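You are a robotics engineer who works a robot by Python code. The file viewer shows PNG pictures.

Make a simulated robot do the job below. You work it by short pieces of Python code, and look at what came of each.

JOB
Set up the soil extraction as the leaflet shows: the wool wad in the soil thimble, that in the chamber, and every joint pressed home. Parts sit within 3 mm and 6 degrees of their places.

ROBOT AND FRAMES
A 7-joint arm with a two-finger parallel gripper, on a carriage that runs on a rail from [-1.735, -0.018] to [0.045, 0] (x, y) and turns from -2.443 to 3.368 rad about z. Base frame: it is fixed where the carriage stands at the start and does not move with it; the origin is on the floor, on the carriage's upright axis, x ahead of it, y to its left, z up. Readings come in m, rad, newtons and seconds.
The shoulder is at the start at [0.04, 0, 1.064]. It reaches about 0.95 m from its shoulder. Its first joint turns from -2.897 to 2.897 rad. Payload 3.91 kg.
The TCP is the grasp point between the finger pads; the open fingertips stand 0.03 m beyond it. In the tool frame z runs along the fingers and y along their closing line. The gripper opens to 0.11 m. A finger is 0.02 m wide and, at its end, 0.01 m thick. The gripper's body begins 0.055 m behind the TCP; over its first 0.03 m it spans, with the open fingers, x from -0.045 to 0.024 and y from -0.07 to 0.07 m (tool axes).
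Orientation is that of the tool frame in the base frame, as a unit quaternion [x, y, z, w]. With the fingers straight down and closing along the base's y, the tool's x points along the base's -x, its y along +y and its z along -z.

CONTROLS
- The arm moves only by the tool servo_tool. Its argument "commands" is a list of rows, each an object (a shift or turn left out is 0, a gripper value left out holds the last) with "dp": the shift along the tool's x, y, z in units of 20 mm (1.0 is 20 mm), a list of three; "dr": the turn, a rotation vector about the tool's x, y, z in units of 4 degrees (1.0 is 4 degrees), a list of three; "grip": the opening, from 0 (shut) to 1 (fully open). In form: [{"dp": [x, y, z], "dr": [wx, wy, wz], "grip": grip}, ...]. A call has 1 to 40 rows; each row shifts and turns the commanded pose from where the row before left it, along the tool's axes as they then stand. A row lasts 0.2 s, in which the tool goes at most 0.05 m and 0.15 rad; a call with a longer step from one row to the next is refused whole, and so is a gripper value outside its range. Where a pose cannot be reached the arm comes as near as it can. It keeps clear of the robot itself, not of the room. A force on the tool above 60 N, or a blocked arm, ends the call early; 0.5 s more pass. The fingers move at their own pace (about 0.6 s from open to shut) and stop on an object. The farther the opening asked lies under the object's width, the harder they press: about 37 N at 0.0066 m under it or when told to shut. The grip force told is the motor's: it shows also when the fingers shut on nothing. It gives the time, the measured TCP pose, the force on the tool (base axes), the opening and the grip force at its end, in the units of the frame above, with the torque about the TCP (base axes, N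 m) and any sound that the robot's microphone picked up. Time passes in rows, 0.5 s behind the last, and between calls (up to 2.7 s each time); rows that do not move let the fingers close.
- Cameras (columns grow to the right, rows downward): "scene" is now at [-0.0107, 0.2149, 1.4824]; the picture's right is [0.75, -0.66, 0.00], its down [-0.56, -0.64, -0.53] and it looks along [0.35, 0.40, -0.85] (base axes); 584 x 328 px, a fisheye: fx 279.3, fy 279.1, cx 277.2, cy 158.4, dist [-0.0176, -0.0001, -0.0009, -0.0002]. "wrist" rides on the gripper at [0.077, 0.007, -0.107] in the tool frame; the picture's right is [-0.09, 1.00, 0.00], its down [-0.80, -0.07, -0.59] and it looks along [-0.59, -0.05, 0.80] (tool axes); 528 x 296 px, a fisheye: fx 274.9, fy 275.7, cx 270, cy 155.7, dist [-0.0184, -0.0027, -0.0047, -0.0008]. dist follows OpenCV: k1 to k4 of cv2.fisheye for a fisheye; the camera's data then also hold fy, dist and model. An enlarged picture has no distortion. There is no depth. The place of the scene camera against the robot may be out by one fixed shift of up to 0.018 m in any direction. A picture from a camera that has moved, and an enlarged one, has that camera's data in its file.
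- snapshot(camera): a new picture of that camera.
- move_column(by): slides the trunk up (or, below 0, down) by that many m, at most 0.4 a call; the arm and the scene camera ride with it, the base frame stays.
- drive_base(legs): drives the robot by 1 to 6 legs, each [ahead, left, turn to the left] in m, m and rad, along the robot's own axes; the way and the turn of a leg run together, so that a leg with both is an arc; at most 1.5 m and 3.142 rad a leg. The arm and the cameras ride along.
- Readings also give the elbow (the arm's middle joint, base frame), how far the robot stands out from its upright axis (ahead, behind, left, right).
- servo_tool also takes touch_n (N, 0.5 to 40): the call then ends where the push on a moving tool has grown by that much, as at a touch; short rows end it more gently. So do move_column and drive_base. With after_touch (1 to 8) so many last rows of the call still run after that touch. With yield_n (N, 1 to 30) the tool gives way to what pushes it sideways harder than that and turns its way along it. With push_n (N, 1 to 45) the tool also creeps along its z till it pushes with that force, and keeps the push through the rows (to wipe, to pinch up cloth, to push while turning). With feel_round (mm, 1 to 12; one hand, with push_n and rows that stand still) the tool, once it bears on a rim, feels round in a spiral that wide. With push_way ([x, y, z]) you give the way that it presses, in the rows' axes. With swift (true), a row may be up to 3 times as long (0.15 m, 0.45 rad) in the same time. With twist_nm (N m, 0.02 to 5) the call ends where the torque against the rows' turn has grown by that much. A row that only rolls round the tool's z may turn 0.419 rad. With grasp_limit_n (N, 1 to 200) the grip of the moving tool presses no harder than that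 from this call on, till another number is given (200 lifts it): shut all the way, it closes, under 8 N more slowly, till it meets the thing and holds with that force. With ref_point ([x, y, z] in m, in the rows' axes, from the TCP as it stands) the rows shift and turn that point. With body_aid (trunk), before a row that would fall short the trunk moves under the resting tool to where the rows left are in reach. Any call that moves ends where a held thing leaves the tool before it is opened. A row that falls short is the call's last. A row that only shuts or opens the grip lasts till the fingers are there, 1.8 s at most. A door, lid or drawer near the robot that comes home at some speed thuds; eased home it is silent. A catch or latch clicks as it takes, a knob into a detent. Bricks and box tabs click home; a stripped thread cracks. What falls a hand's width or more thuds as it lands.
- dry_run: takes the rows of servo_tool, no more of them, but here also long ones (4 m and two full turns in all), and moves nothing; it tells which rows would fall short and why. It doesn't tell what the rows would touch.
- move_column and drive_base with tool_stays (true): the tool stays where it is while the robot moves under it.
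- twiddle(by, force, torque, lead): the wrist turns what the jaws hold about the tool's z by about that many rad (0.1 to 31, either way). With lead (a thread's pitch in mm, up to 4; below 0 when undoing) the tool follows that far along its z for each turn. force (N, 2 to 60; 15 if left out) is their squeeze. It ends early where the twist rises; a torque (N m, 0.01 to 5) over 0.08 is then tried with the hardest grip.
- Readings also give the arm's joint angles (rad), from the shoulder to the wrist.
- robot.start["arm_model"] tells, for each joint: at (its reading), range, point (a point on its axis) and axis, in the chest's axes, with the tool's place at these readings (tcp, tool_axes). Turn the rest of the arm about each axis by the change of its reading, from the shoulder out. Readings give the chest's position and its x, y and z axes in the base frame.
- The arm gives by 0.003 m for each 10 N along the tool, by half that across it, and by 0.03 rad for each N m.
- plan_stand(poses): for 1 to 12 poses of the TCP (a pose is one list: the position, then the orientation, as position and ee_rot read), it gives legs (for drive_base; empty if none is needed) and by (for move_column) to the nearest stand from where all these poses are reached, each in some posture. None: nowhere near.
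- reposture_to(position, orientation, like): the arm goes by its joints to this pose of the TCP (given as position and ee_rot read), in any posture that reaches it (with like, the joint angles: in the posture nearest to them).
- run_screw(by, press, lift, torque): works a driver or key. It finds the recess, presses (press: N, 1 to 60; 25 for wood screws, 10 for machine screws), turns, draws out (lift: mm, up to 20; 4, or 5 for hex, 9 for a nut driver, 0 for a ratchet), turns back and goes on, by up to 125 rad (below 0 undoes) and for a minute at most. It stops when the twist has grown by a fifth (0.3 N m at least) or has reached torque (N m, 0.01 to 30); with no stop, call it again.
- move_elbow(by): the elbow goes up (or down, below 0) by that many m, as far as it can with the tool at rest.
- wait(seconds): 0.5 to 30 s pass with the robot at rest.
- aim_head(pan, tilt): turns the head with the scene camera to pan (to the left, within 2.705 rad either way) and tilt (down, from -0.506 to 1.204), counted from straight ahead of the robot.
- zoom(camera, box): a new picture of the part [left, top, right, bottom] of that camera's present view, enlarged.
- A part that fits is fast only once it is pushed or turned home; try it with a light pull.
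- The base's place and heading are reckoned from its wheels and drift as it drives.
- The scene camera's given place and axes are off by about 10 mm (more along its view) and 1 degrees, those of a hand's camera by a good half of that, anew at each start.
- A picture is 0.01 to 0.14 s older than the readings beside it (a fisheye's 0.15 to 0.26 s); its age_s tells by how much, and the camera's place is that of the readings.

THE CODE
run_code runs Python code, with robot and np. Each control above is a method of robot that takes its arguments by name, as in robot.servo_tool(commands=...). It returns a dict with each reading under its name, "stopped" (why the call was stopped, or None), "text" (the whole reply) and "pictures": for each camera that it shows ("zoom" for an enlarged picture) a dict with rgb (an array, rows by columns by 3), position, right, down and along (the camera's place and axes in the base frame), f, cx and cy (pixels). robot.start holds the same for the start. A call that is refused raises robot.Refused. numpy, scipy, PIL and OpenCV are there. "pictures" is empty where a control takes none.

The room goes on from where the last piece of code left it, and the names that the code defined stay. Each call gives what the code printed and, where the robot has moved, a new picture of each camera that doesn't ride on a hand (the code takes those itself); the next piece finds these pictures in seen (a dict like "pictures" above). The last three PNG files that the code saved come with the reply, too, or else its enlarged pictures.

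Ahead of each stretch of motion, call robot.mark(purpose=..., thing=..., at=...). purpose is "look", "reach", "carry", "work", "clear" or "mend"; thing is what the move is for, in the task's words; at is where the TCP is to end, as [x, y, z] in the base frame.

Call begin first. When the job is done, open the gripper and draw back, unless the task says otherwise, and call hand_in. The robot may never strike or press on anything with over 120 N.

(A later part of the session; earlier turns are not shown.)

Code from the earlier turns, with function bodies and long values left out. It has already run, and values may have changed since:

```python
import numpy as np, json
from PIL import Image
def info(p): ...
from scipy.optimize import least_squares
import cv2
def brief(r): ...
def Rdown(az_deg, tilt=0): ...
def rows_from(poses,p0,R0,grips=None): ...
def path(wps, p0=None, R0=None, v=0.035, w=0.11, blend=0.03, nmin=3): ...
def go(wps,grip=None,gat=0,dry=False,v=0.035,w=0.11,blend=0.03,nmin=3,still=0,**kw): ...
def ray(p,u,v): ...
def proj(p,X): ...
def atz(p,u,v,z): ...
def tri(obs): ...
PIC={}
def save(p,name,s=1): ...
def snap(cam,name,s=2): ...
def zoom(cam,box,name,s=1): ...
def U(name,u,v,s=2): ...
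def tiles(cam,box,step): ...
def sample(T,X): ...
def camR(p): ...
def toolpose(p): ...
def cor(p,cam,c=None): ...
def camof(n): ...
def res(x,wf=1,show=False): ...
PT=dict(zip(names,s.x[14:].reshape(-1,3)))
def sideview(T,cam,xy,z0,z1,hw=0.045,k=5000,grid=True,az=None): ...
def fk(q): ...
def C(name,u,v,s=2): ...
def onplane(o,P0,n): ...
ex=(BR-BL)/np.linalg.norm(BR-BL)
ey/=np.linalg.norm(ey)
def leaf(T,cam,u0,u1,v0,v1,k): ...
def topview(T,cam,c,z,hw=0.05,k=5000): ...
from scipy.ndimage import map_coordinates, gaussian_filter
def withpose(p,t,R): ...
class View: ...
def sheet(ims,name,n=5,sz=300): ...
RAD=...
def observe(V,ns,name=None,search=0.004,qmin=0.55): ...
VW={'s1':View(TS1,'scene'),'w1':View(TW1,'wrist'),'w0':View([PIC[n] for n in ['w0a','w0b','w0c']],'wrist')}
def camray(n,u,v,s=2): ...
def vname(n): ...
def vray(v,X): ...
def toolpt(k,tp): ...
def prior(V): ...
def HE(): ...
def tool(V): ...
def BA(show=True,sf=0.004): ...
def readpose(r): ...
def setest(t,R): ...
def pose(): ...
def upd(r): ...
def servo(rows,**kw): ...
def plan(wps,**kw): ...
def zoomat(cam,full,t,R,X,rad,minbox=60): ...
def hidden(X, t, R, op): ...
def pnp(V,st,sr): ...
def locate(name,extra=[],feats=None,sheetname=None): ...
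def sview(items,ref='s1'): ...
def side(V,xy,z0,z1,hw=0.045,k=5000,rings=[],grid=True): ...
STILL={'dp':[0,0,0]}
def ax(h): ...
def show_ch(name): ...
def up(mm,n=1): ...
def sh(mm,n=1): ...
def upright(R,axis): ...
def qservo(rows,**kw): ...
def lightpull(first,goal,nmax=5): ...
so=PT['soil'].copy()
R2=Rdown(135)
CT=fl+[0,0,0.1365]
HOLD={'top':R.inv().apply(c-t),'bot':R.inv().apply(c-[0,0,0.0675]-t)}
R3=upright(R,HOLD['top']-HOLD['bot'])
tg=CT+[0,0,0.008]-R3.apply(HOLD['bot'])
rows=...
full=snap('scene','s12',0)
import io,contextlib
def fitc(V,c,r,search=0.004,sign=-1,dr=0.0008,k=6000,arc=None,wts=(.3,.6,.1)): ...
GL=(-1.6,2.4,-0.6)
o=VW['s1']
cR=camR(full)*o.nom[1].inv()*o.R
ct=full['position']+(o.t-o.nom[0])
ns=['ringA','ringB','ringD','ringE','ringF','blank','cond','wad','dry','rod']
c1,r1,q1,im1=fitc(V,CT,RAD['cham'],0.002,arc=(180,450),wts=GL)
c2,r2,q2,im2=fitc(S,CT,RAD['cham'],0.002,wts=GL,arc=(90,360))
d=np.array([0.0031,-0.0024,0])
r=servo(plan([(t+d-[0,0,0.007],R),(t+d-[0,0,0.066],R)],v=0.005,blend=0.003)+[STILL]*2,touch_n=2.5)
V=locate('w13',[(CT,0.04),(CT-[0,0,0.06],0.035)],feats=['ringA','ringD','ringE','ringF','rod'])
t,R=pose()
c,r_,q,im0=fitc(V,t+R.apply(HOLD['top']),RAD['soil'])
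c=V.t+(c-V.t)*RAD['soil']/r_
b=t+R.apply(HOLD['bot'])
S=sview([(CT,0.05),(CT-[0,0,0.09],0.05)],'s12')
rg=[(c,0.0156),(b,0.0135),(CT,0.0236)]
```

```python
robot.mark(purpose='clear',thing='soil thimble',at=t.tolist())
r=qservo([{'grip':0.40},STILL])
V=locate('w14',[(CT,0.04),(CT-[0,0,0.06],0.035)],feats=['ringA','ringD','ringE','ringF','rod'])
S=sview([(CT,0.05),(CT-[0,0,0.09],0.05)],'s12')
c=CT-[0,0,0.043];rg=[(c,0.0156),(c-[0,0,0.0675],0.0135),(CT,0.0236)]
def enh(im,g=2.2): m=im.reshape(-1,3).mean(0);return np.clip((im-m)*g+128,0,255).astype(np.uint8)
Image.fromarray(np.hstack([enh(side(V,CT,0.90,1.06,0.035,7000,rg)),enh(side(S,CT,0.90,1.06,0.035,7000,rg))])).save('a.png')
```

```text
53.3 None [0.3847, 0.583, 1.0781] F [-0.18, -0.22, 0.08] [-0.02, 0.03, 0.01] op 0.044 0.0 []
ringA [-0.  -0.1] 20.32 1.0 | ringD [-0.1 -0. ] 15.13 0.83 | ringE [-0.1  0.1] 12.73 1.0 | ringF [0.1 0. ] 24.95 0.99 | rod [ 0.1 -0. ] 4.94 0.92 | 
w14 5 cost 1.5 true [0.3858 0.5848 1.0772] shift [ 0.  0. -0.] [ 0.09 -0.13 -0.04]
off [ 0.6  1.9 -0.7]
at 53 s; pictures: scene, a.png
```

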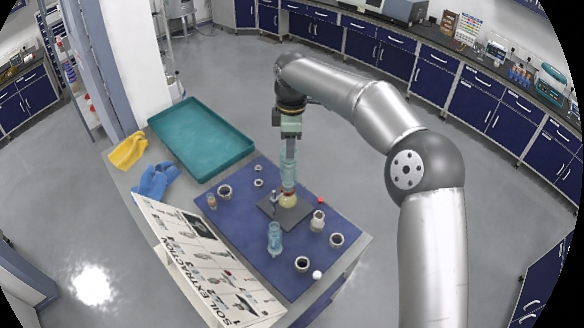

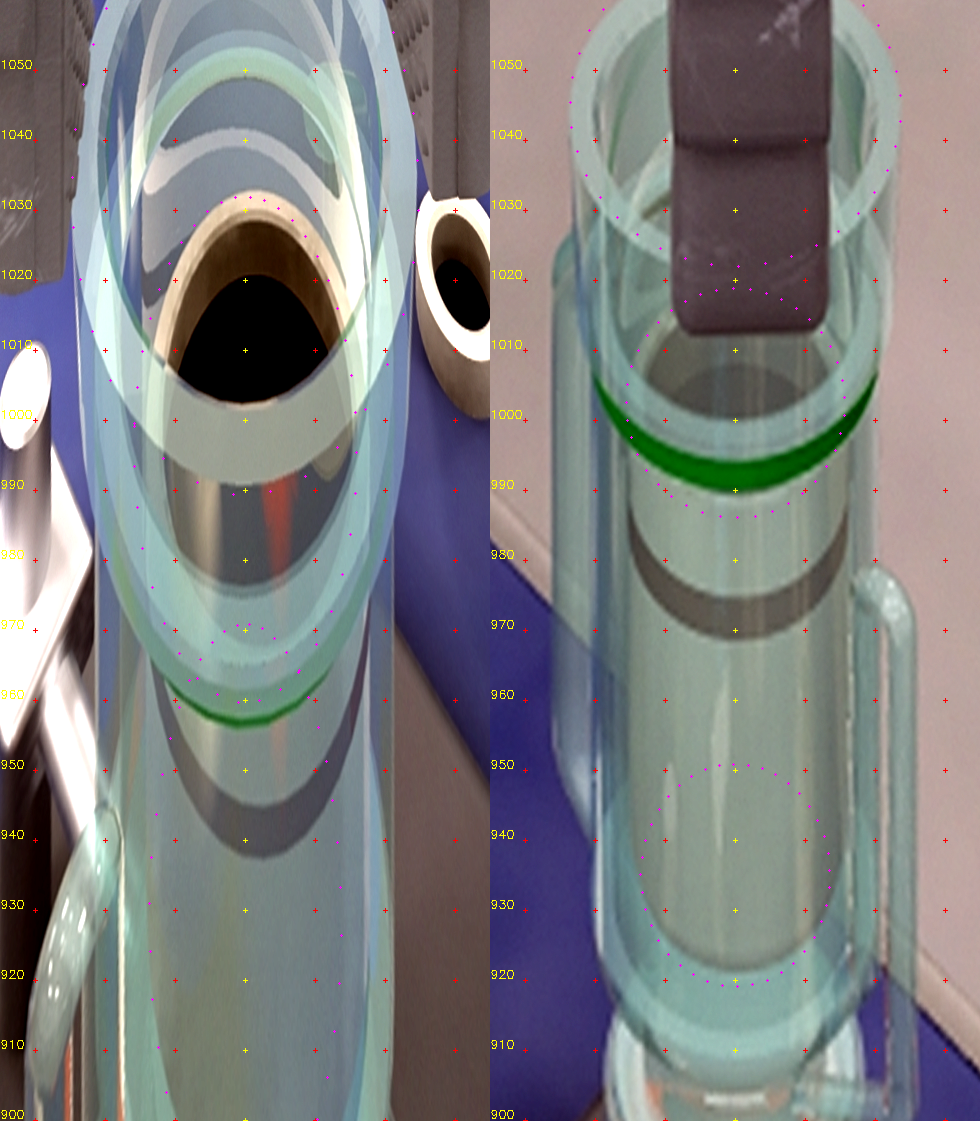

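```python
def tri2(pairs):
    A=np.zeros((3,3));b=np.zeros(3);rs=[(V.t,(X-V.t)/np.linalg.norm(X-V.t)) for V,X in pairs]
    for o,d in rs: M=np.eye(3)-np.outer(d,d);A+=M;b+=M@o
    X=np.linalg.solve(A,b);return X,[round(1000*float(np.linalg.norm(np.cross(X-o,d))),2) for o,d in rs]
def band(Vw,Vs,c):
    a=fitc(Vw,c,0.0158,0.003,sign=1,arc=(255,375),dr=0.0002);b=fitc(Vs,c,0.0158,0.003,sign=1,arc=(150,290),dr=0.0002);print(a[1:3],b[1:3]);return tri2([(Vw,a[0]),(Vs,b[0])])
X,e=band(VW['w10'],VW['s1'],so-[0,0,0.0175]);print('on bench',(X-so)*1000,e)
X,e=band(V,S,CT+[0.001,0.001,-0.059]);print('in chamber',(X-CT)*1000,e)
a=fitc(V,CT+[0.001,0.001,-0.0415],0.0156,0.002,arc=(70,200),dr=0.0001);print((a[0]-CT)*1000,a[1:3])
t,R=pose();wd=PT['wad'].copy()
robot.mark(purpose='reach',thing='wool wad',at=(wd+[0,0,0.019]).tolist())
rows=plan([(t+[0,0,0.025],R),(np.array([0.355,0.52,1.10]),R2),(np.array([0.285,0.37,1.0]),R2),(wd+[0,0,0.09],R2),(wd+[0,0,0.045],R2)],v=0.028,blend=0.04)
r=servo(rows+[STILL]*2)
V=locate('w15',[(wd,0.03)],feats=['ringA','ringB','wad'])
save(PIC['w15'],'w15',2)
t,R=pose();print(R.inv().apply(wd-t))
S=sview([(CT,0.05),(CT-[0,0,0.09],0.05)]+[(PT[n],0.04) for n in ['ringD','ringF','blank']],'s12');observe(S,['ringD','ringF','blank','rod'])
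c=CT+[0.001,0.0007,-0.0415];rg=[(c,0.0156),(CT,0.0236)]
Image.fromarray(np.hstack([side(V,wd,0.70,0.86,0.035,7000)[:1120],enh(side(S,CT,0.90,1.06,0.035,7000,rg))[:1120]])).save('a.png')
```

```text
(np.float64(0.015649933184614523), np.float64(0.9888888888888889)) (np.float64(0.015786024817052255), np.float64(0.9666666666666667))
on bench [  0.08570534  -0.12624055 -18.04683272] [0.01, 0.01]
(np.float64(0.015718801293584068), np.float64(1.0)) (np.float64(0.015688933147030376), np.float64(1.0))
in chamber [  1.18502623   1.044757   -61.33537225] [0.36, 0.36]
[  1.4964377    0.85530668 -41.5       ] (np.float64(0.015610916163299375), np.float64(1.0))
{'stopped': None, 'time_s': 57.5, 'position': [0.2746, 0.3474, 0.854], 'ee_rot': [0.924, -0.381, -0.001, 0.002], 'wrist_force': [-0.5, -0.3, 0.1], 'ft_torque': [0.01, 0.02, 0.01], 'opening': 0.044, 'finger_force': 0.0, 'joint angles': [-0.653, 0.789, 0.377, 2.121, -0.787, 0.377, -0.682], 'trunk travel left (down, up)': [-0.587, 0.003]}
EXTRA: ['mean force: [-0.02, -0.35, -0.17]', "joints allow a turn about the tool's z of: [5.411, -2.618]"]
est [0.2747 0.3493 0.8535]
ringA [-0.  -0.1] 20.3 0.58 | ringB [ 0.1 -0. ] 21.57 1.0 | wad [-0.1  0.1] 10.19 0.8 | 
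w15 3 cost 1.3 true [0.2743 0.3485 0.8521] shift [-0.4 -0.9 -1.4] [0.02 0.   0.06]
off [ 0.1  1.  -2.1]
[-0.00226308 -0.00053578  0.04204098]
ringD [-1.5 -1.5] 15.08 1.0 | ringF [-1.3 -1.6] 24.9 1.0 | blank [-1.3 -1.1] 15.56 0.67 | rod [-1.3 -1.2] 4.89 0.88 |
at 58 s; pictures: scene, w15.png, a.png
```

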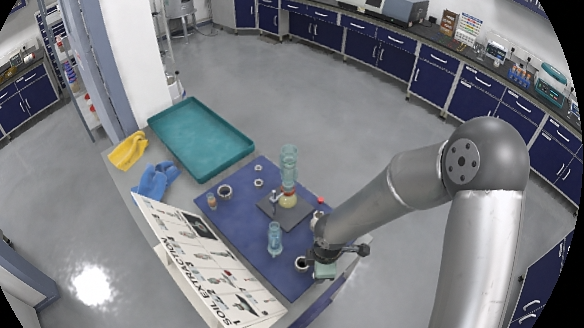

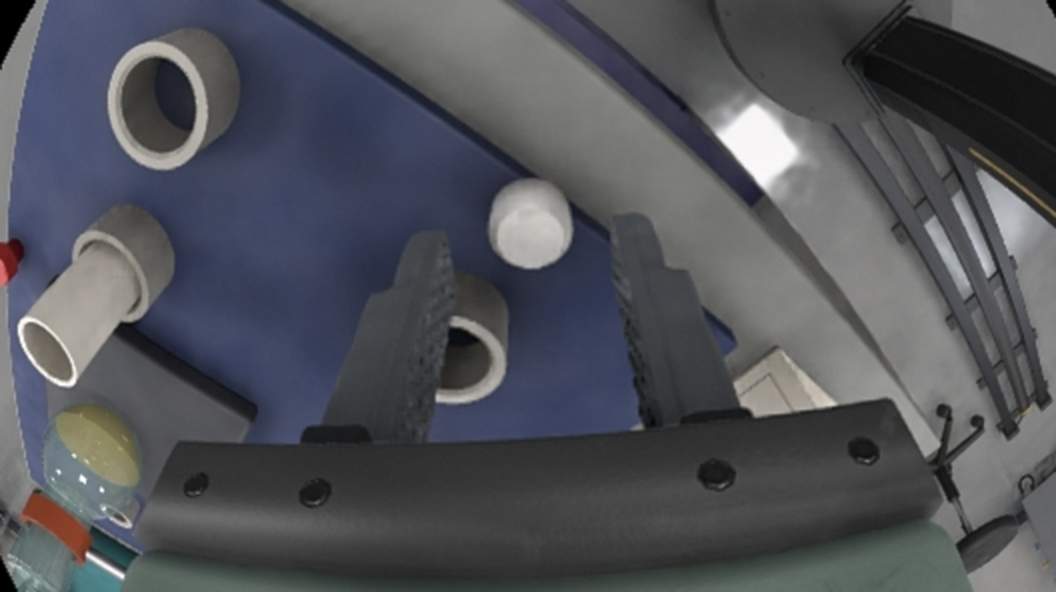

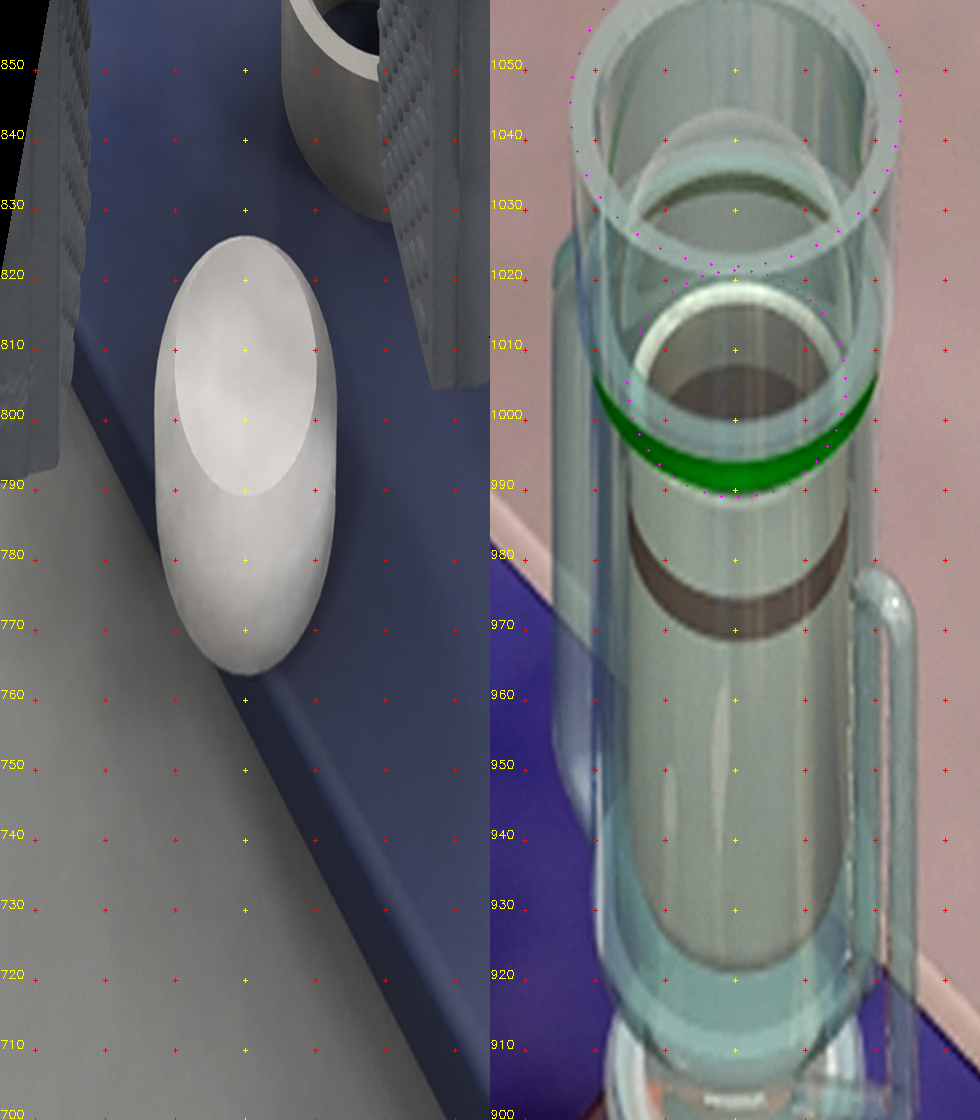

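```python
def sview(items,ref='s12',feats=['ringA','ringB','ringD','ringE','ringF','blank','rod']):
    full=robot.snapshot(camera='scene')['pictures']['scene'];t,R=VW[ref].t,VW[ref].R
    T=[zoomat('scene',full,t,R,np.array(X),rad) for X,rad in list(items)+[(PT[n],0.04) for n in feats]];V=View([p for p in T if p is not None],'scene');V.t=V.t0=t;V.R=V.R0=R;V.full=full
    with contextlib.redirect_stdout(io.StringIO()): observe(V,feats,None,0.003,0.75)
    c=pnp(V,0.0004,0.003);print('scene refit',len(V.obs),round(c,1),((V.t-t)*1000).round(1),np.degrees((R.inv()*V.R).as_rotvec()).round(2));return V
S=sview([(CT,0.05),(CT-[0,0,0.09],0.05)])
X,e=band(VW['w14'],S,CT+[0.001,0.001,-0.060]);print('band',(X-CT)*1000,e)
a=fitc(VW['w14'],CT+[0.001,0.001,-0.042],0.0156,0.002,arc=(70,200),dr=0.0001);b=fitc(S,CT+[0.001,0.001,-0.042],0.0156,0.002,arc=(-30,120),dr=0.0001)
TH,e=tri2([(VW['w14'],a[0]),(S,b[0])]);print('thimble top',(TH-CT)*1000,e,b[1:3])
tg=wd+[0,0,0.0175]
robot.mark(purpose='reach',thing='wool wad',at=tg.tolist())
r=servo(plan([(tg,R2)],v=0.012)+[STILL,{'grip':0.0},STILL],grasp_limit_n=10)
V=locate('w16',[(wd,0.03)],feats=['ringB','blank'])
t,R=pose();c,r_,q,im=fitc(V,wd,0.01015,dr=0.0002);print((c-wd)*1000,r_,q,R.inv().apply(c-t),R.inv().apply([0,0,-1]))
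HOLD={'top':R.inv().apply(c-t),'bot':R.inv().apply(c-[0,0,0.022]-t)}
Image.fromarray(np.hstack([side(V,c,0.74,0.84,0.03,9000,[(c,0.01015)]),side(VW['w15'],wd,0.74,0.84,0.03,9000,[(wd,0.01015)])])).save('a.png')
```

```text
scene refit 5 1.1 [ 0.  -0.   0.2] [0.09 0.01 0.  ]
(np.float64(0.01580939336312386), np.float64(1.0)) (np.float64(0.01572973504784762), np.float64(1.0))
band [  1.47447209   0.80237471 -59.73582433] [0.09, 0.09]
thimble top [  1.47204952   0.83538489 -41.71819748] [0.09, 0.09] (np.float64(0.015637139545029162), np.float64(0.9888888888888889))
{'stopped': None, 'time_s': 60.8, 'position': [0.2724, 0.3497, 0.8308], 'ee_rot': [0.923, -0.384, 0.001, -0.001], 'wrist_force': [0.5, 0.2, -0.7], 'ft_torque': [0.0, 0.0, 0.02], 'opening': 0.0245, 'finger_force': 10.4, 'joint angles': [-0.71, 0.838, 0.314, 2.105, -0.822, 0.319, -0.634], 'trunk travel left (down, up)': [-0.587, 0.003]}
EXTRA: ['mean force: [0.08, 0.2, 0.06]', "joints allow a turn about the tool's z of: [5.411, -2.793]"]
est [0.2727 0.3506 0.8288]
ringB [ 0. -0.] 21.62 1.0 | blank [-0.   0.1] 15.58 0.91 | 
w16 2 cost 0.6 true [0.273  0.3503 0.8285] shift [ 0.3 -0.3 -0.3] [ 0.01  0.05 -0.1 ]
off [ 0.4  0.7 -2.4]
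[-0.46951896  0.6444768   0.        ] 0.010135124309855609 0.6777777777777778 [-8.52800158e-04 -9.49434038e-05  1.84497619e-02] [3.58115916e-04 1.93318847e-03 9.99998067e-01]
at 61 s; pictures: scene, a.png
```

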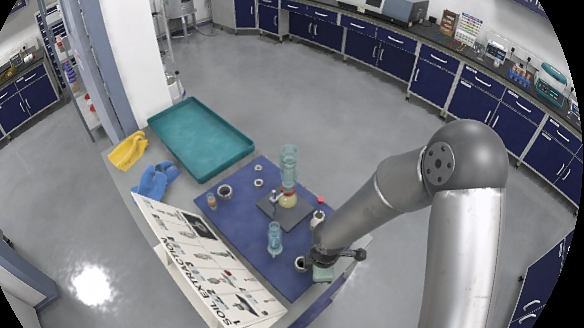

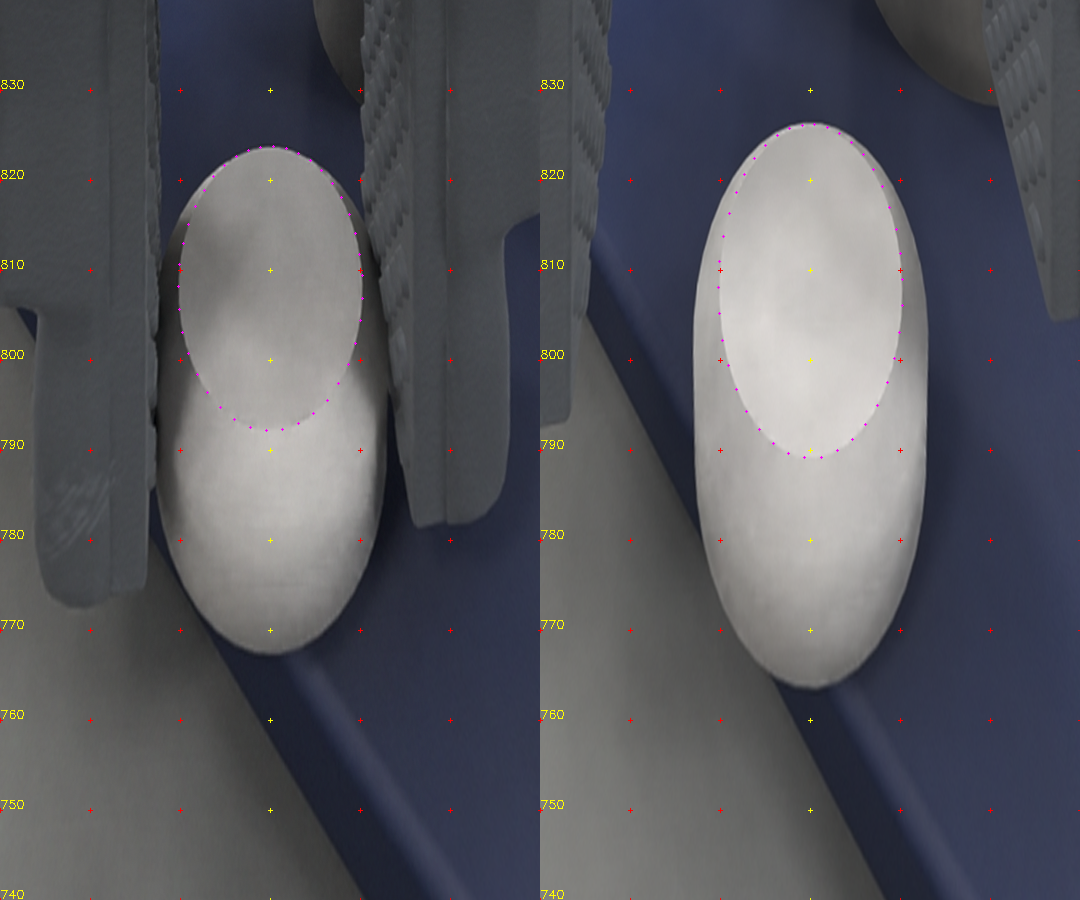

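```python
R3=upright(R,HOLD['top']-HOLD['bot']);tg=np.r_[TH[:2],CT[2]+0.004]-R3.apply(HOLD['bot'])
robot.mark(purpose='carry',thing='wool wad',at=(tg-[0,0,0.013]).tolist())
rows=plan([(t+[0,0,0.06],R),(np.array([0.29,0.375,1.02]),R3),(np.array([0.35,0.51,1.112]),R3),(tg+[0,0,0.02],R3),(tg,R3)],v=0.027,blend=0.05)
r=servo(rows+[STILL]*2)
def chk_wad(name):
    global V,S
    V=locate(name,[(CT,0.04),(CT-[0,0,0.06],0.035)],feats=['ringA','ringD','ringE','ringF','rod'])
    S=sview([(CT,0.05),(CT-[0,0,0.09],0.05)])
    t,R=pose();c0=t+R.apply(HOLD['top']);c,r_,q,im=fitc(V,c0,0.01015,0.0015,dr=0.0002);print('slip',((c-c0)*1000).round(2),r_,q)
    X,e=band(V,S,TH-[0,0,0.018]);print('band-TH',((X-TH)*1000).round(2),e,'wad-band',((c-X)*1000).round(2),'tilt',np.degrees(R.apply(HOLD['top']-HOLD['bot'])[:2]/0.022).round(2),'tip over rim',(t[2]-0.03-CT[2])*1000)
    rg=[(c,0.01015),(c-[0,0,0.006],0.0129),(TH,0.0156),(CT,0.0236)]
    Image.fromarray(np.hstack([side(V,TH,0.94,1.09,0.035,7000,rg),side(S,TH,0.94,1.09,0.035,7000,rg)])).save('a.png');return c-X
dw=chk_wad('w17')
```

```text
{'stopped': None, 'time_s': 65.3, 'position': [0.3843, 0.5856, 1.0929], 'ee_rot': [0.923, -0.384, 0.0, -0.001], 'wrist_force': [-0.3, -0.7, 0.1], 'ft_torque': [0.02, -0.01, 0.0], 'opening': 0.0245, 'finger_force': 11.6, 'joint angles': [-0.773, 0.974, 0.639, 0.913, -0.527, 1.386, -1.079], 'trunk travel left (down, up)': [-0.587, 0.003]}
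EXTRA: ['mean force: [0.17, 0.06, -0.05]', "joints allow a turn about the tool's z of: [4.363, -2.094]"]
est [0.3853 0.5867 1.0901]
ringA [-0. -0.] 20.31 1.0 | ringD [-0.1 -0. ] 15.13 1.0 | ringE [-0.1  0.1] 12.73 1.0 | ringF [0.1 0. ] 24.96 0.73 | rod [ 0.1 -0. ] 4.92 0.94 | 
w17 5 cost 1.5 true [0.3858 0.5881 1.0907] shift [0.5 1.5 0.6] [ 0.01 -0.1  -0.04]
off [ 0.9  2.1 -1.8]
scene refit 7 1.4 [0.1 0.1 0.1] [0.09 0.01 0.01]
slip [ 0.   -0.02  0.  ] 0.010137667464005505 0.6111111111111112
(np.float64(0.015837789654541815), np.float64(1.0)) (np.float64(0.0157516757535724), np.float64(1.0))
band-TH [ -0.05  -0.03 -17.96] [0.11, 0.11] wad-band [-1.04  2.29 86.02] tilt [-0.11 -0.01] tip over rim 14.793860038950779
at 65 s; pictures: scene, a.png
```

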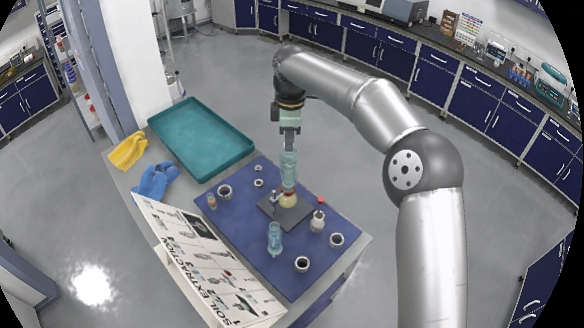

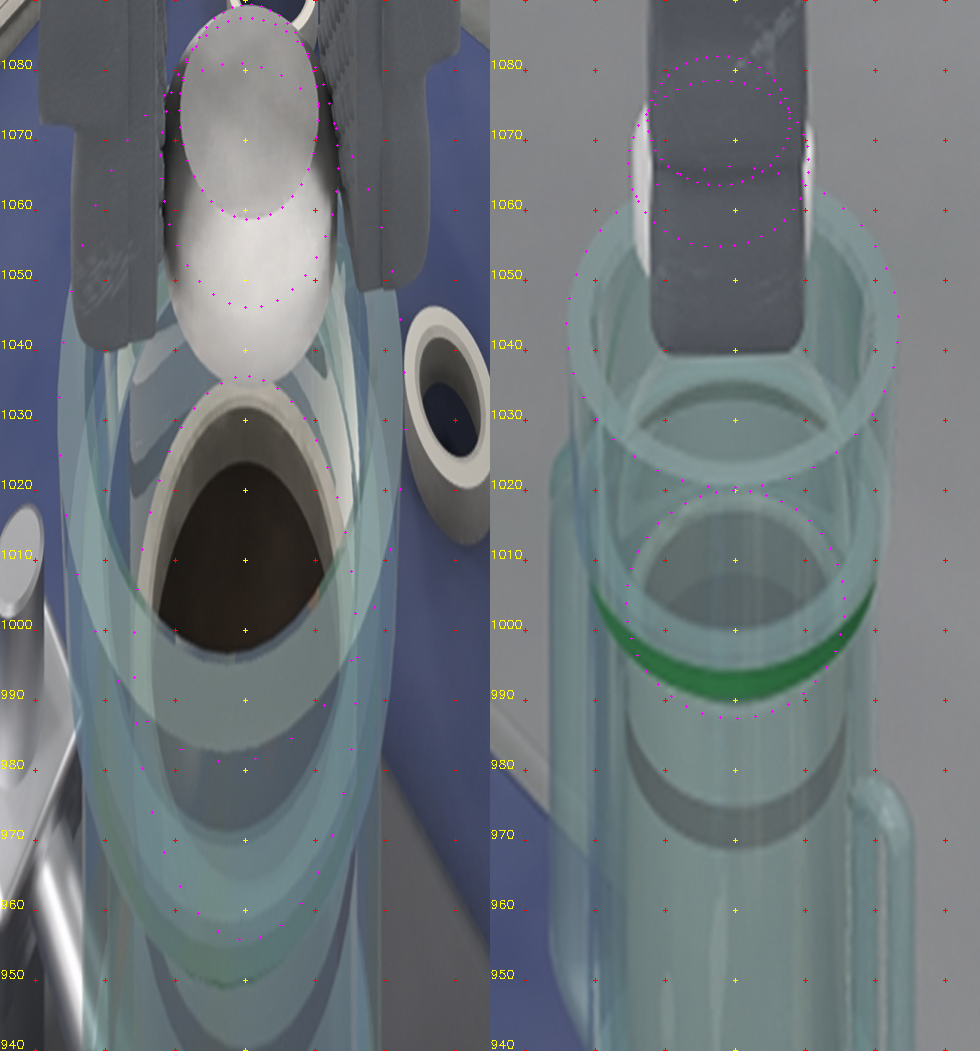

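```python
t,R=pose()
r=servo(plan([(t+[0.0007,-0.0018,-0.0133],R)],v=0.004)+[STILL]*3,touch_n=2.5)
dw=chk_wad('w18')
```

```text
{'stopped': None, 'time_s': 67.3, 'position': [0.3871, 0.583, 1.0797], 'ee_rot': [0.923, -0.384, 0.001, -0.001], 'wrist_force': [0.8, -0.2, 0.6], 'ft_torque': [0.0, 0.01, 0.02], 'opening': 0.0245, 'finger_force': 10.9, 'joint angles': [-0.763, 0.974, 0.635, 0.946, -0.529, 1.354, -1.075], 'trunk travel left (down, up)': [-0.587, 0.003]}
EXTRA: ['mean force: [0.4, 0.14, 0.14]', "joints allow a turn about the tool's z of: [4.538, -2.094]"]
est [0.3878 0.5855 1.0787]
ringA [-0.1 -0.1] 20.34 1.0 | ringD [-0.1 -0. ] 15.12 0.96 | ringE [-0.1  0.1] 12.74 0.99 | ringF [ 0.1 -0. ] 24.95 0.98 | rod [ 0.1 -0. ] 4.92 0.96 | 
w18 5 cost 1.6 true [0.3866 0.5853 1.0795] shift [-1.2 -0.3  0.8] [ 0.06 -0.02 -0.04]
off [-0.3  1.9 -1. ]
scene refit 7 1.4 [0.  0.  0.1] [0.09 0.01 0.01]
slip [ 0.02 -0.05  0.  ] 0.010128027181844988 0.5777777777777777
(np.float64(0.01579632426155345), np.float64(1.0)) (np.float64(0.015737658268650482), np.float64(1.0))
band-TH [ -0.05  -0.04 -17.97] [0.1, 0.1] wad-band [-0.19 -0.58 74.81] tilt [-0.15 -0.08] tip over rim 3.565517597291734
at 67 s; pictures: scene, a.png
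```

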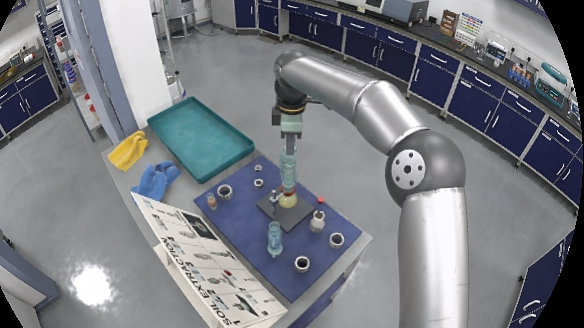

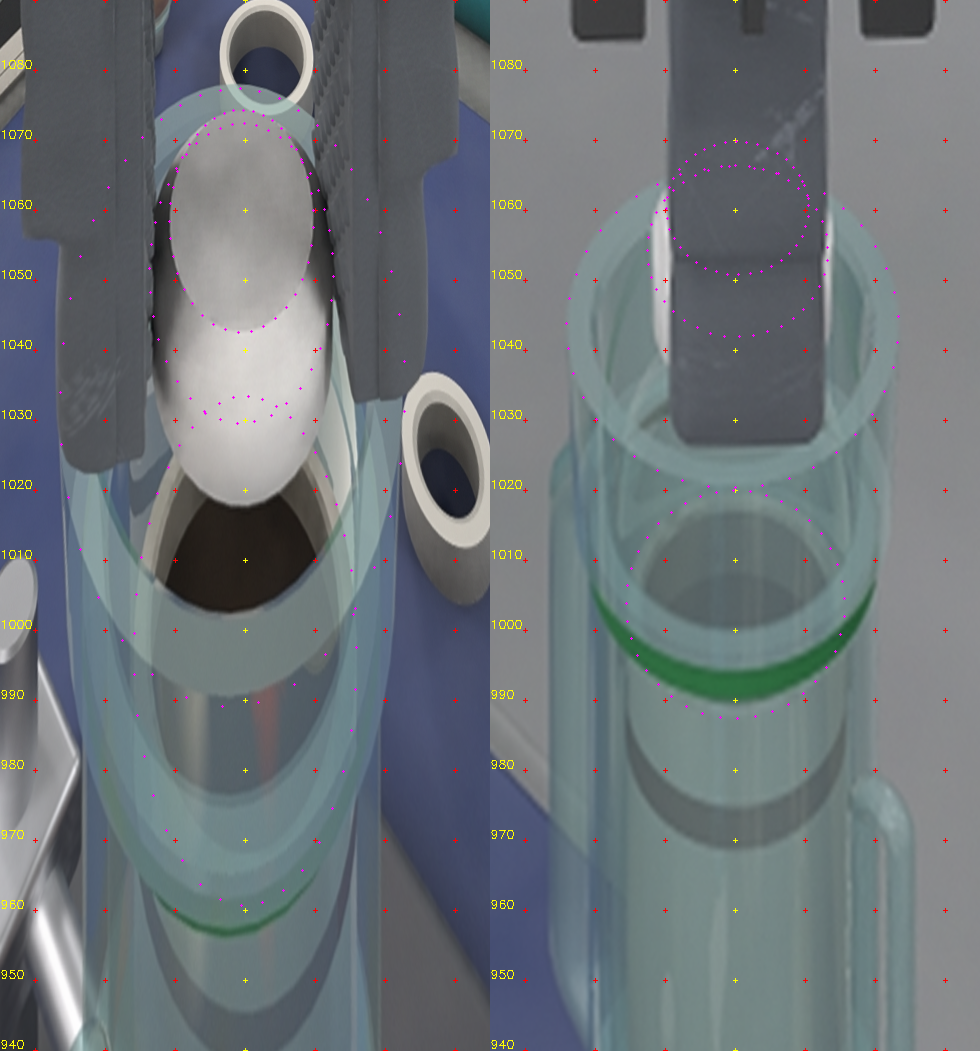

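```python
r=qservo(sh([-0.05,0.8,-1.6],2)+[STILL]*2)
dw=chk_wad('w19')
```

```text
68.2 None [0.3859, 0.5857, 1.079] F [0.03, -0.14, 0.15] [-0.03, -0.02, 0.0] op 0.0245 11.4 []
ringA [-0.  -0.1] 20.32 1.0 | ringD [-0.1 -0. ] 15.13 0.94 | ringE [-0.   0.1] 12.74 1.0 | ringF [ 0.1 -0. ] 24.95 1.0 | rod [ 0. -0.] 4.94 0.93 | 
w19 5 cost 1.5 true [0.3864 0.587  1.0773] shift [ 0.6 -0.3 -0.3] [ 0.06 -0.05 -0.13]
off [ 0.3  1.6 -1.3]
scene refit 7 1.5 [0.1 0.1 0.1] [0.09 0.01 0.01]
slip [ 0.04 -0.04  0.  ] 0.010133107544020786 0.5666666666666667
(np.float64(0.01578559548851251), np.float64(1.0)) (np.float64(0.01574469920212288), np.float64(1.0))
band-TH [ -0.05  -0.06 -17.95] [0.1, 0.1] wad-band [-0.35  1.18 72.62] tilt [-0.13 -0.04] tip over rim 1.3996200508730183
at 68 s; pictures: scene, a.png
```

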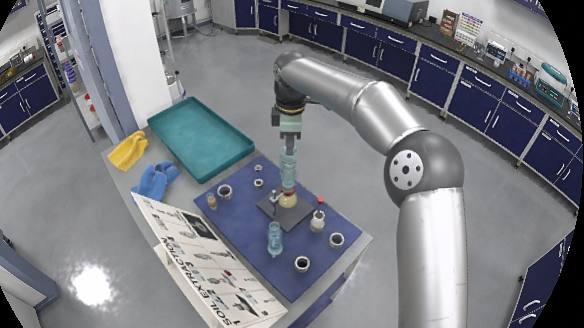

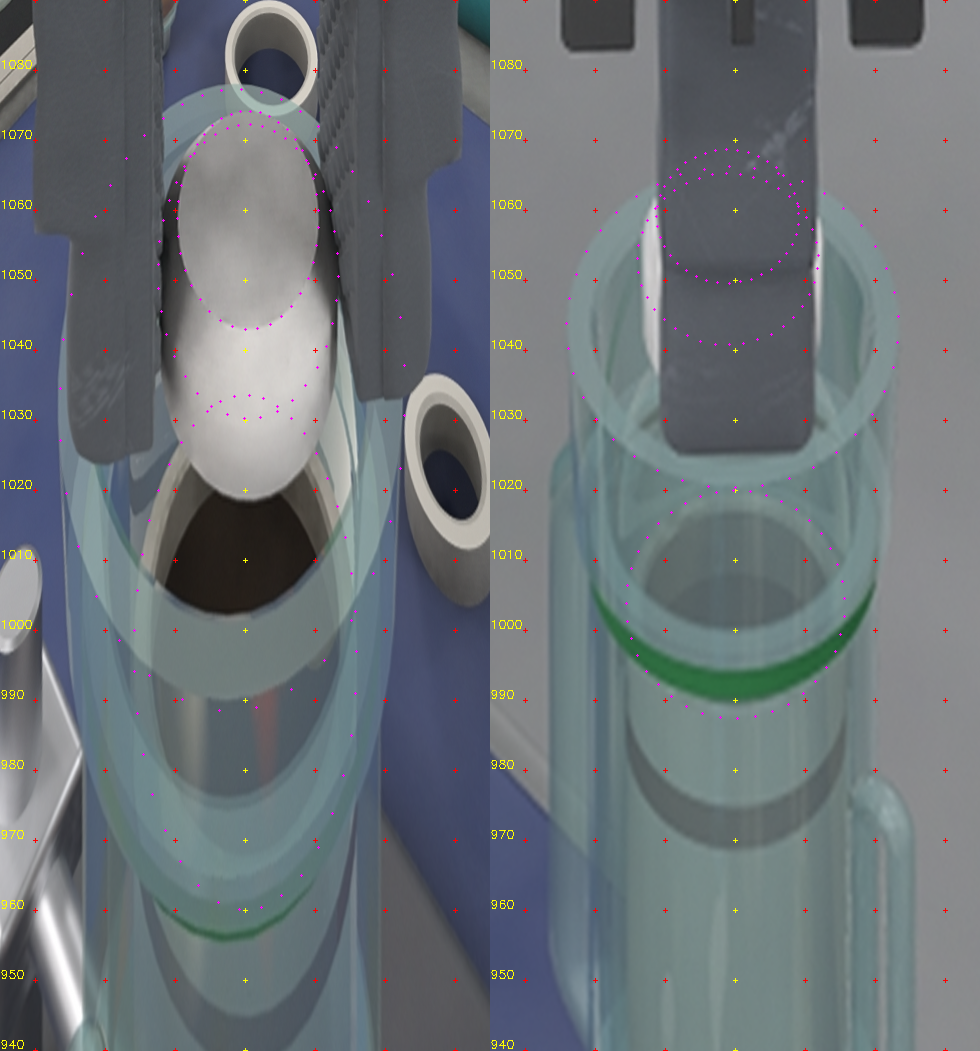

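```python
r=qservo(sh([0.05,-0.45,0],1)+[STILL]*2)
dw=chk_wad('w20')
```

```text
68.9 None [0.3864, 0.5845, 1.0793] F [-0.37, 0.32, 0.19] [0.02, 0.01, 0.05] op 0.0245 10.8 []
ringA [-0.  -0.1] 20.32 1.0 | ringD [-0.1  0. ] 15.13 0.92 | ringE [-0.   0.1] 12.73 1.0 | ringF [ 0.1 -0. ] 24.94 1.0 | rod [0.1 0. ] 4.94 0.92 | 
w20 5 cost 1.3 true [0.3866 0.5853 1.0775] shift [ 0.1 -0.5 -0.4] [ 0.1  -0.06 -0.05]
off [ 0.4  1.2 -1.7]
scene refit 7 1.7 [ 0.  -0.1  0.2] [0.1  0.01 0.02]
slip [ 0.   -0.04  0.  ] 0.010131657970282723 0.6222222222222222
(np.float64(0.01577825954159899), np.float64(1.0)) (np.float64(0.01575279864626039), np.float64(1.0))
band-TH [-1.000e-02 -2.000e-02 -1.799e+01] [0.09, 0.09] wad-band [-0.19 -0.52 72.81] tilt [-0.14 -0.09] tip over rim 1.5521258707493768
at 69 s; pictures: scene, a.png
```

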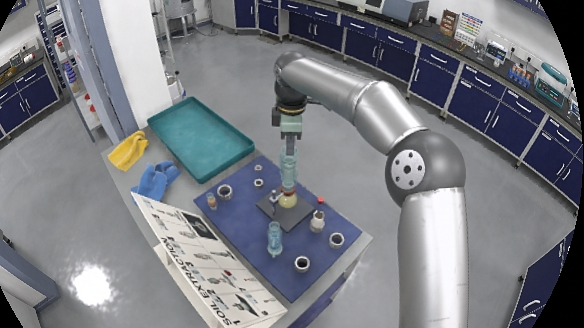

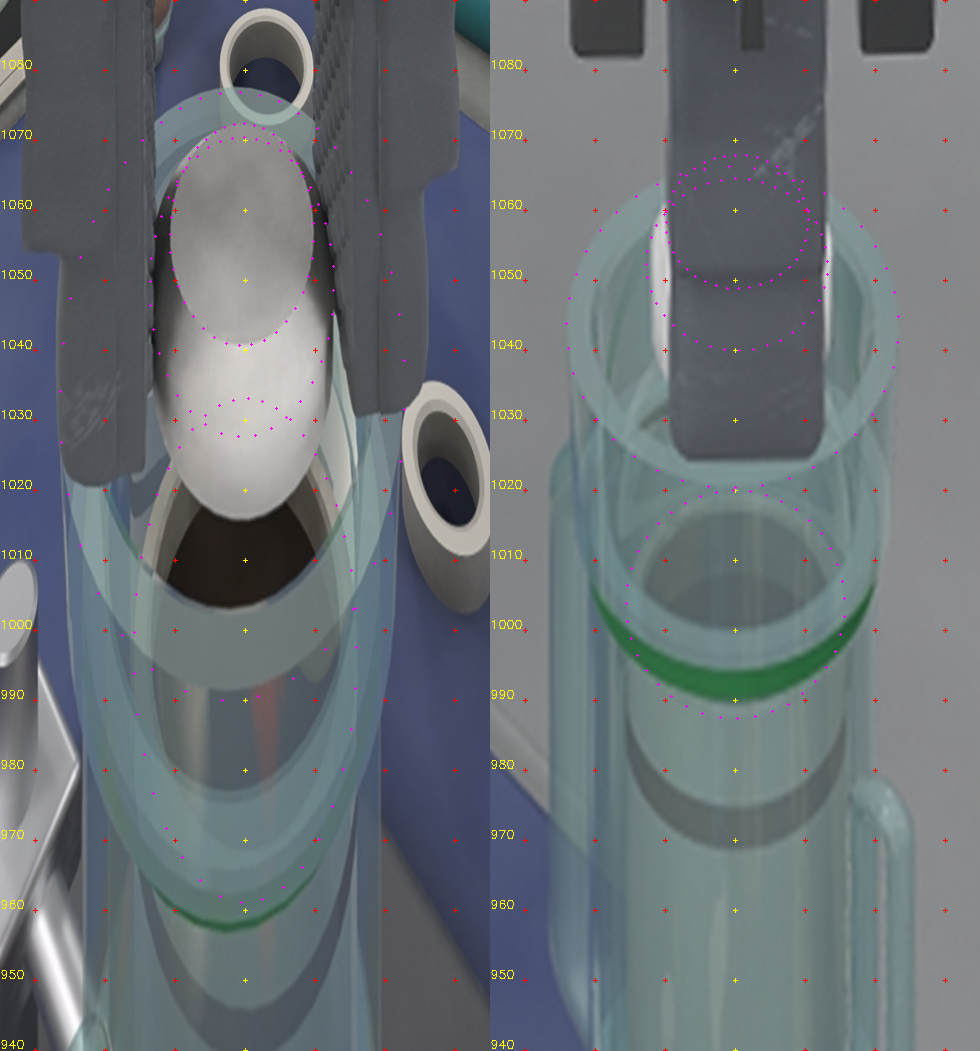

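```python
robot.mark(purpose='clear',thing='wool wad',at=pose()[0].tolist())
r=qservo([{'grip':0.40},STILL,STILL])
V=locate('w21',[(CT,0.04),(CT-[0,0,0.04],0.03)],feats=['ringA','ringD','ringE','ringF','rod'])
S=sview([(CT,0.05),(CT-[0,0,0.09],0.05)])
c=TH+[0,0,0.012];rg=[(c,0.01015),(TH,0.0156)]
Image.fromarray(np.hstack([side(V,TH,0.93,1.07,0.03,8000,rg),enh(side(S,TH,0.93,1.07,0.03,8000,rg))])).save('a.png')
zoom('wrist',[215,60,315,160],'w21z',2)
```

```text
69.9 None [0.3864, 0.5844, 1.0794] F [-0.05, -0.19, 0.0] [0.0, -0.03, 0.03] op 0.0442 0.0 []
ringA [-0.1 -0.1] 20.32 1.0 | ringD [-0.1 -0. ] 15.13 0.88 | ringE [-0.1  0.1] 12.73 1.0 | ringF [0.1 0. ] 24.96 1.0 | rod [ 0.1 -0. ] 4.93 0.93 | 
w21 5 cost 1.3 true [0.3865 0.5854 1.0775] shift [-0.1  0.1 -0. ] [ 0.08 -0.05 -0.04]
off [ 0.3  1.3 -1.7]
scene refit 7 1.4 [ 0.  -0.   0.1] [0.09 0.01 0.01]
at 70 s; pictures: scene, a.png, w21z.png
```

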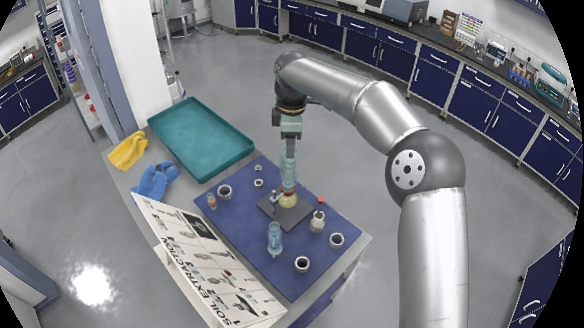

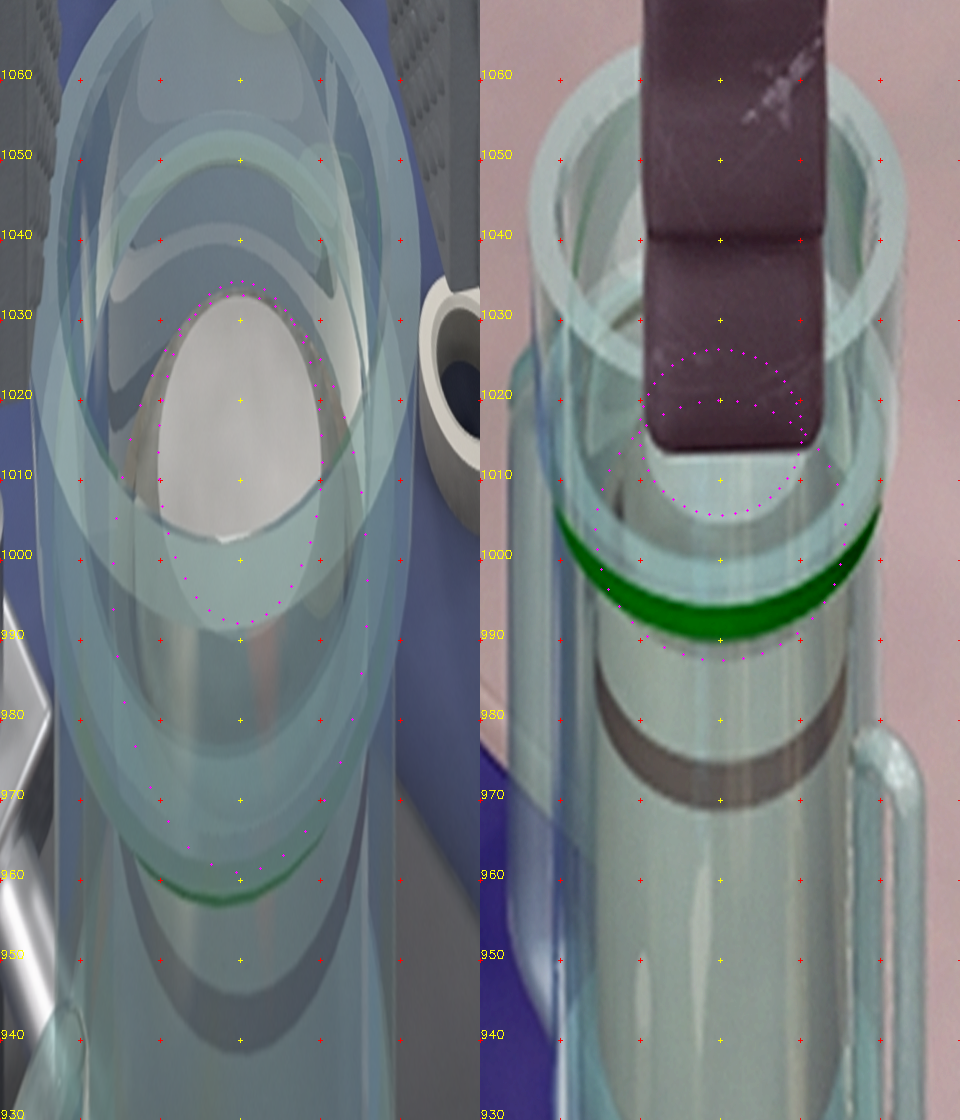

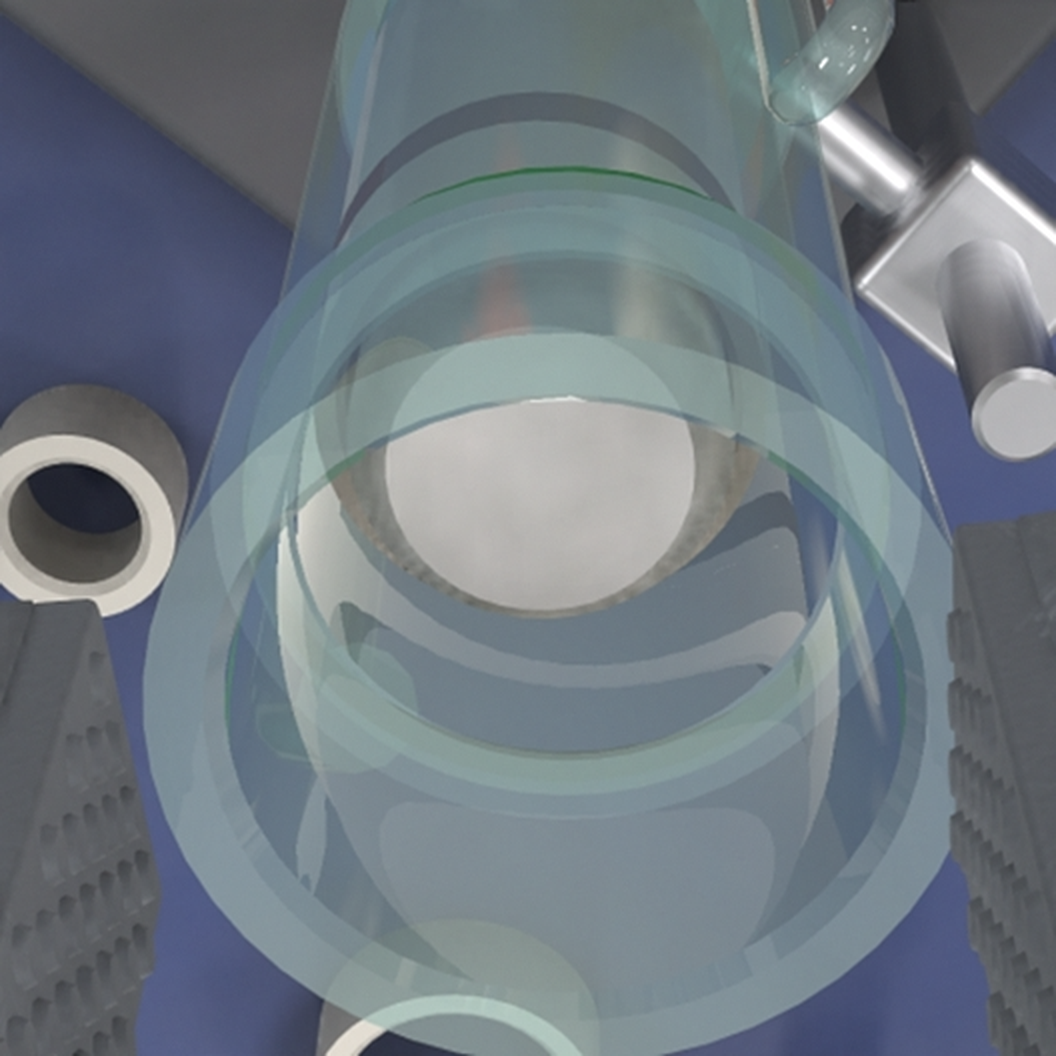

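```python
t,R=pose();tg=np.r_[CT[:2]+[0.0003,0.0],TH[2]+0.012+0.03]
robot.mark(purpose='work',thing='wool wad',at=tg.tolist())
rows=[{'grip':0.0}]+plan([(np.r_[tg[:2],t[2]-0.008],R),(tg-[0,0,0.003],R)],v=0.005,blend=0.004)
r=qservo(rows,touch_n=3)
V=locate('w22',[(CT,0.04),(CT-[0,0,0.04],0.03)],feats=['ringA','ringD','ringE','ringF','rod']);print((pose()[0]-tg)*1000)
S=sview([(CT,0.05),(CT-[0,0,0.09],0.05)])
Image.fromarray(np.hstack([side(V,CT,0.93,1.07,0.03,8000,rg),enh(side(S,CT,0.93,1.07,0.03,8000,rg))])).save('a.png')
TL2=PT['TL'];X=TL2+np.arange(0.19,0.30,1/9000)[None,:,None]*ex+np.arange(0.16,0.31,1/9000)[:,None,None]*ey
Image.fromarray(sample(VW['w2'].P(),X)).save('b.png')
```

```text
75.2 stopped in row 10: the force on the tool changed by as much as was asked; the commanded pose now lies on the row's line, as far along as the tool got [0.3846, 0.5832, 1.0475] F [-0.2, 1.2, 0.7] [0.0, 0.0, 0.03] op 0.0 2.1 []
ringA [-0. -0.] 20.31 1.0 | ringD [-0. -0.] 15.14 1.0 | ringE [0. 0.] 12.73 1.0 | rod [0. 0.] 4.94 0.91 | 
w22 4 cost 0.5 true [0.3856 0.5853 1.0458] shift [0.6 0.5 0.1] [ 0.07 -0.09 -0.06]
off [ 0.9  1.8 -1.6]
[ 0.35935869 -0.46467599 -0.43732318]
scene refit 7 1.4 [ 0.  -0.   0.1] [0.09 0.01 0.01]
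at 75 s; pictures: scene, a.png, b.png
```

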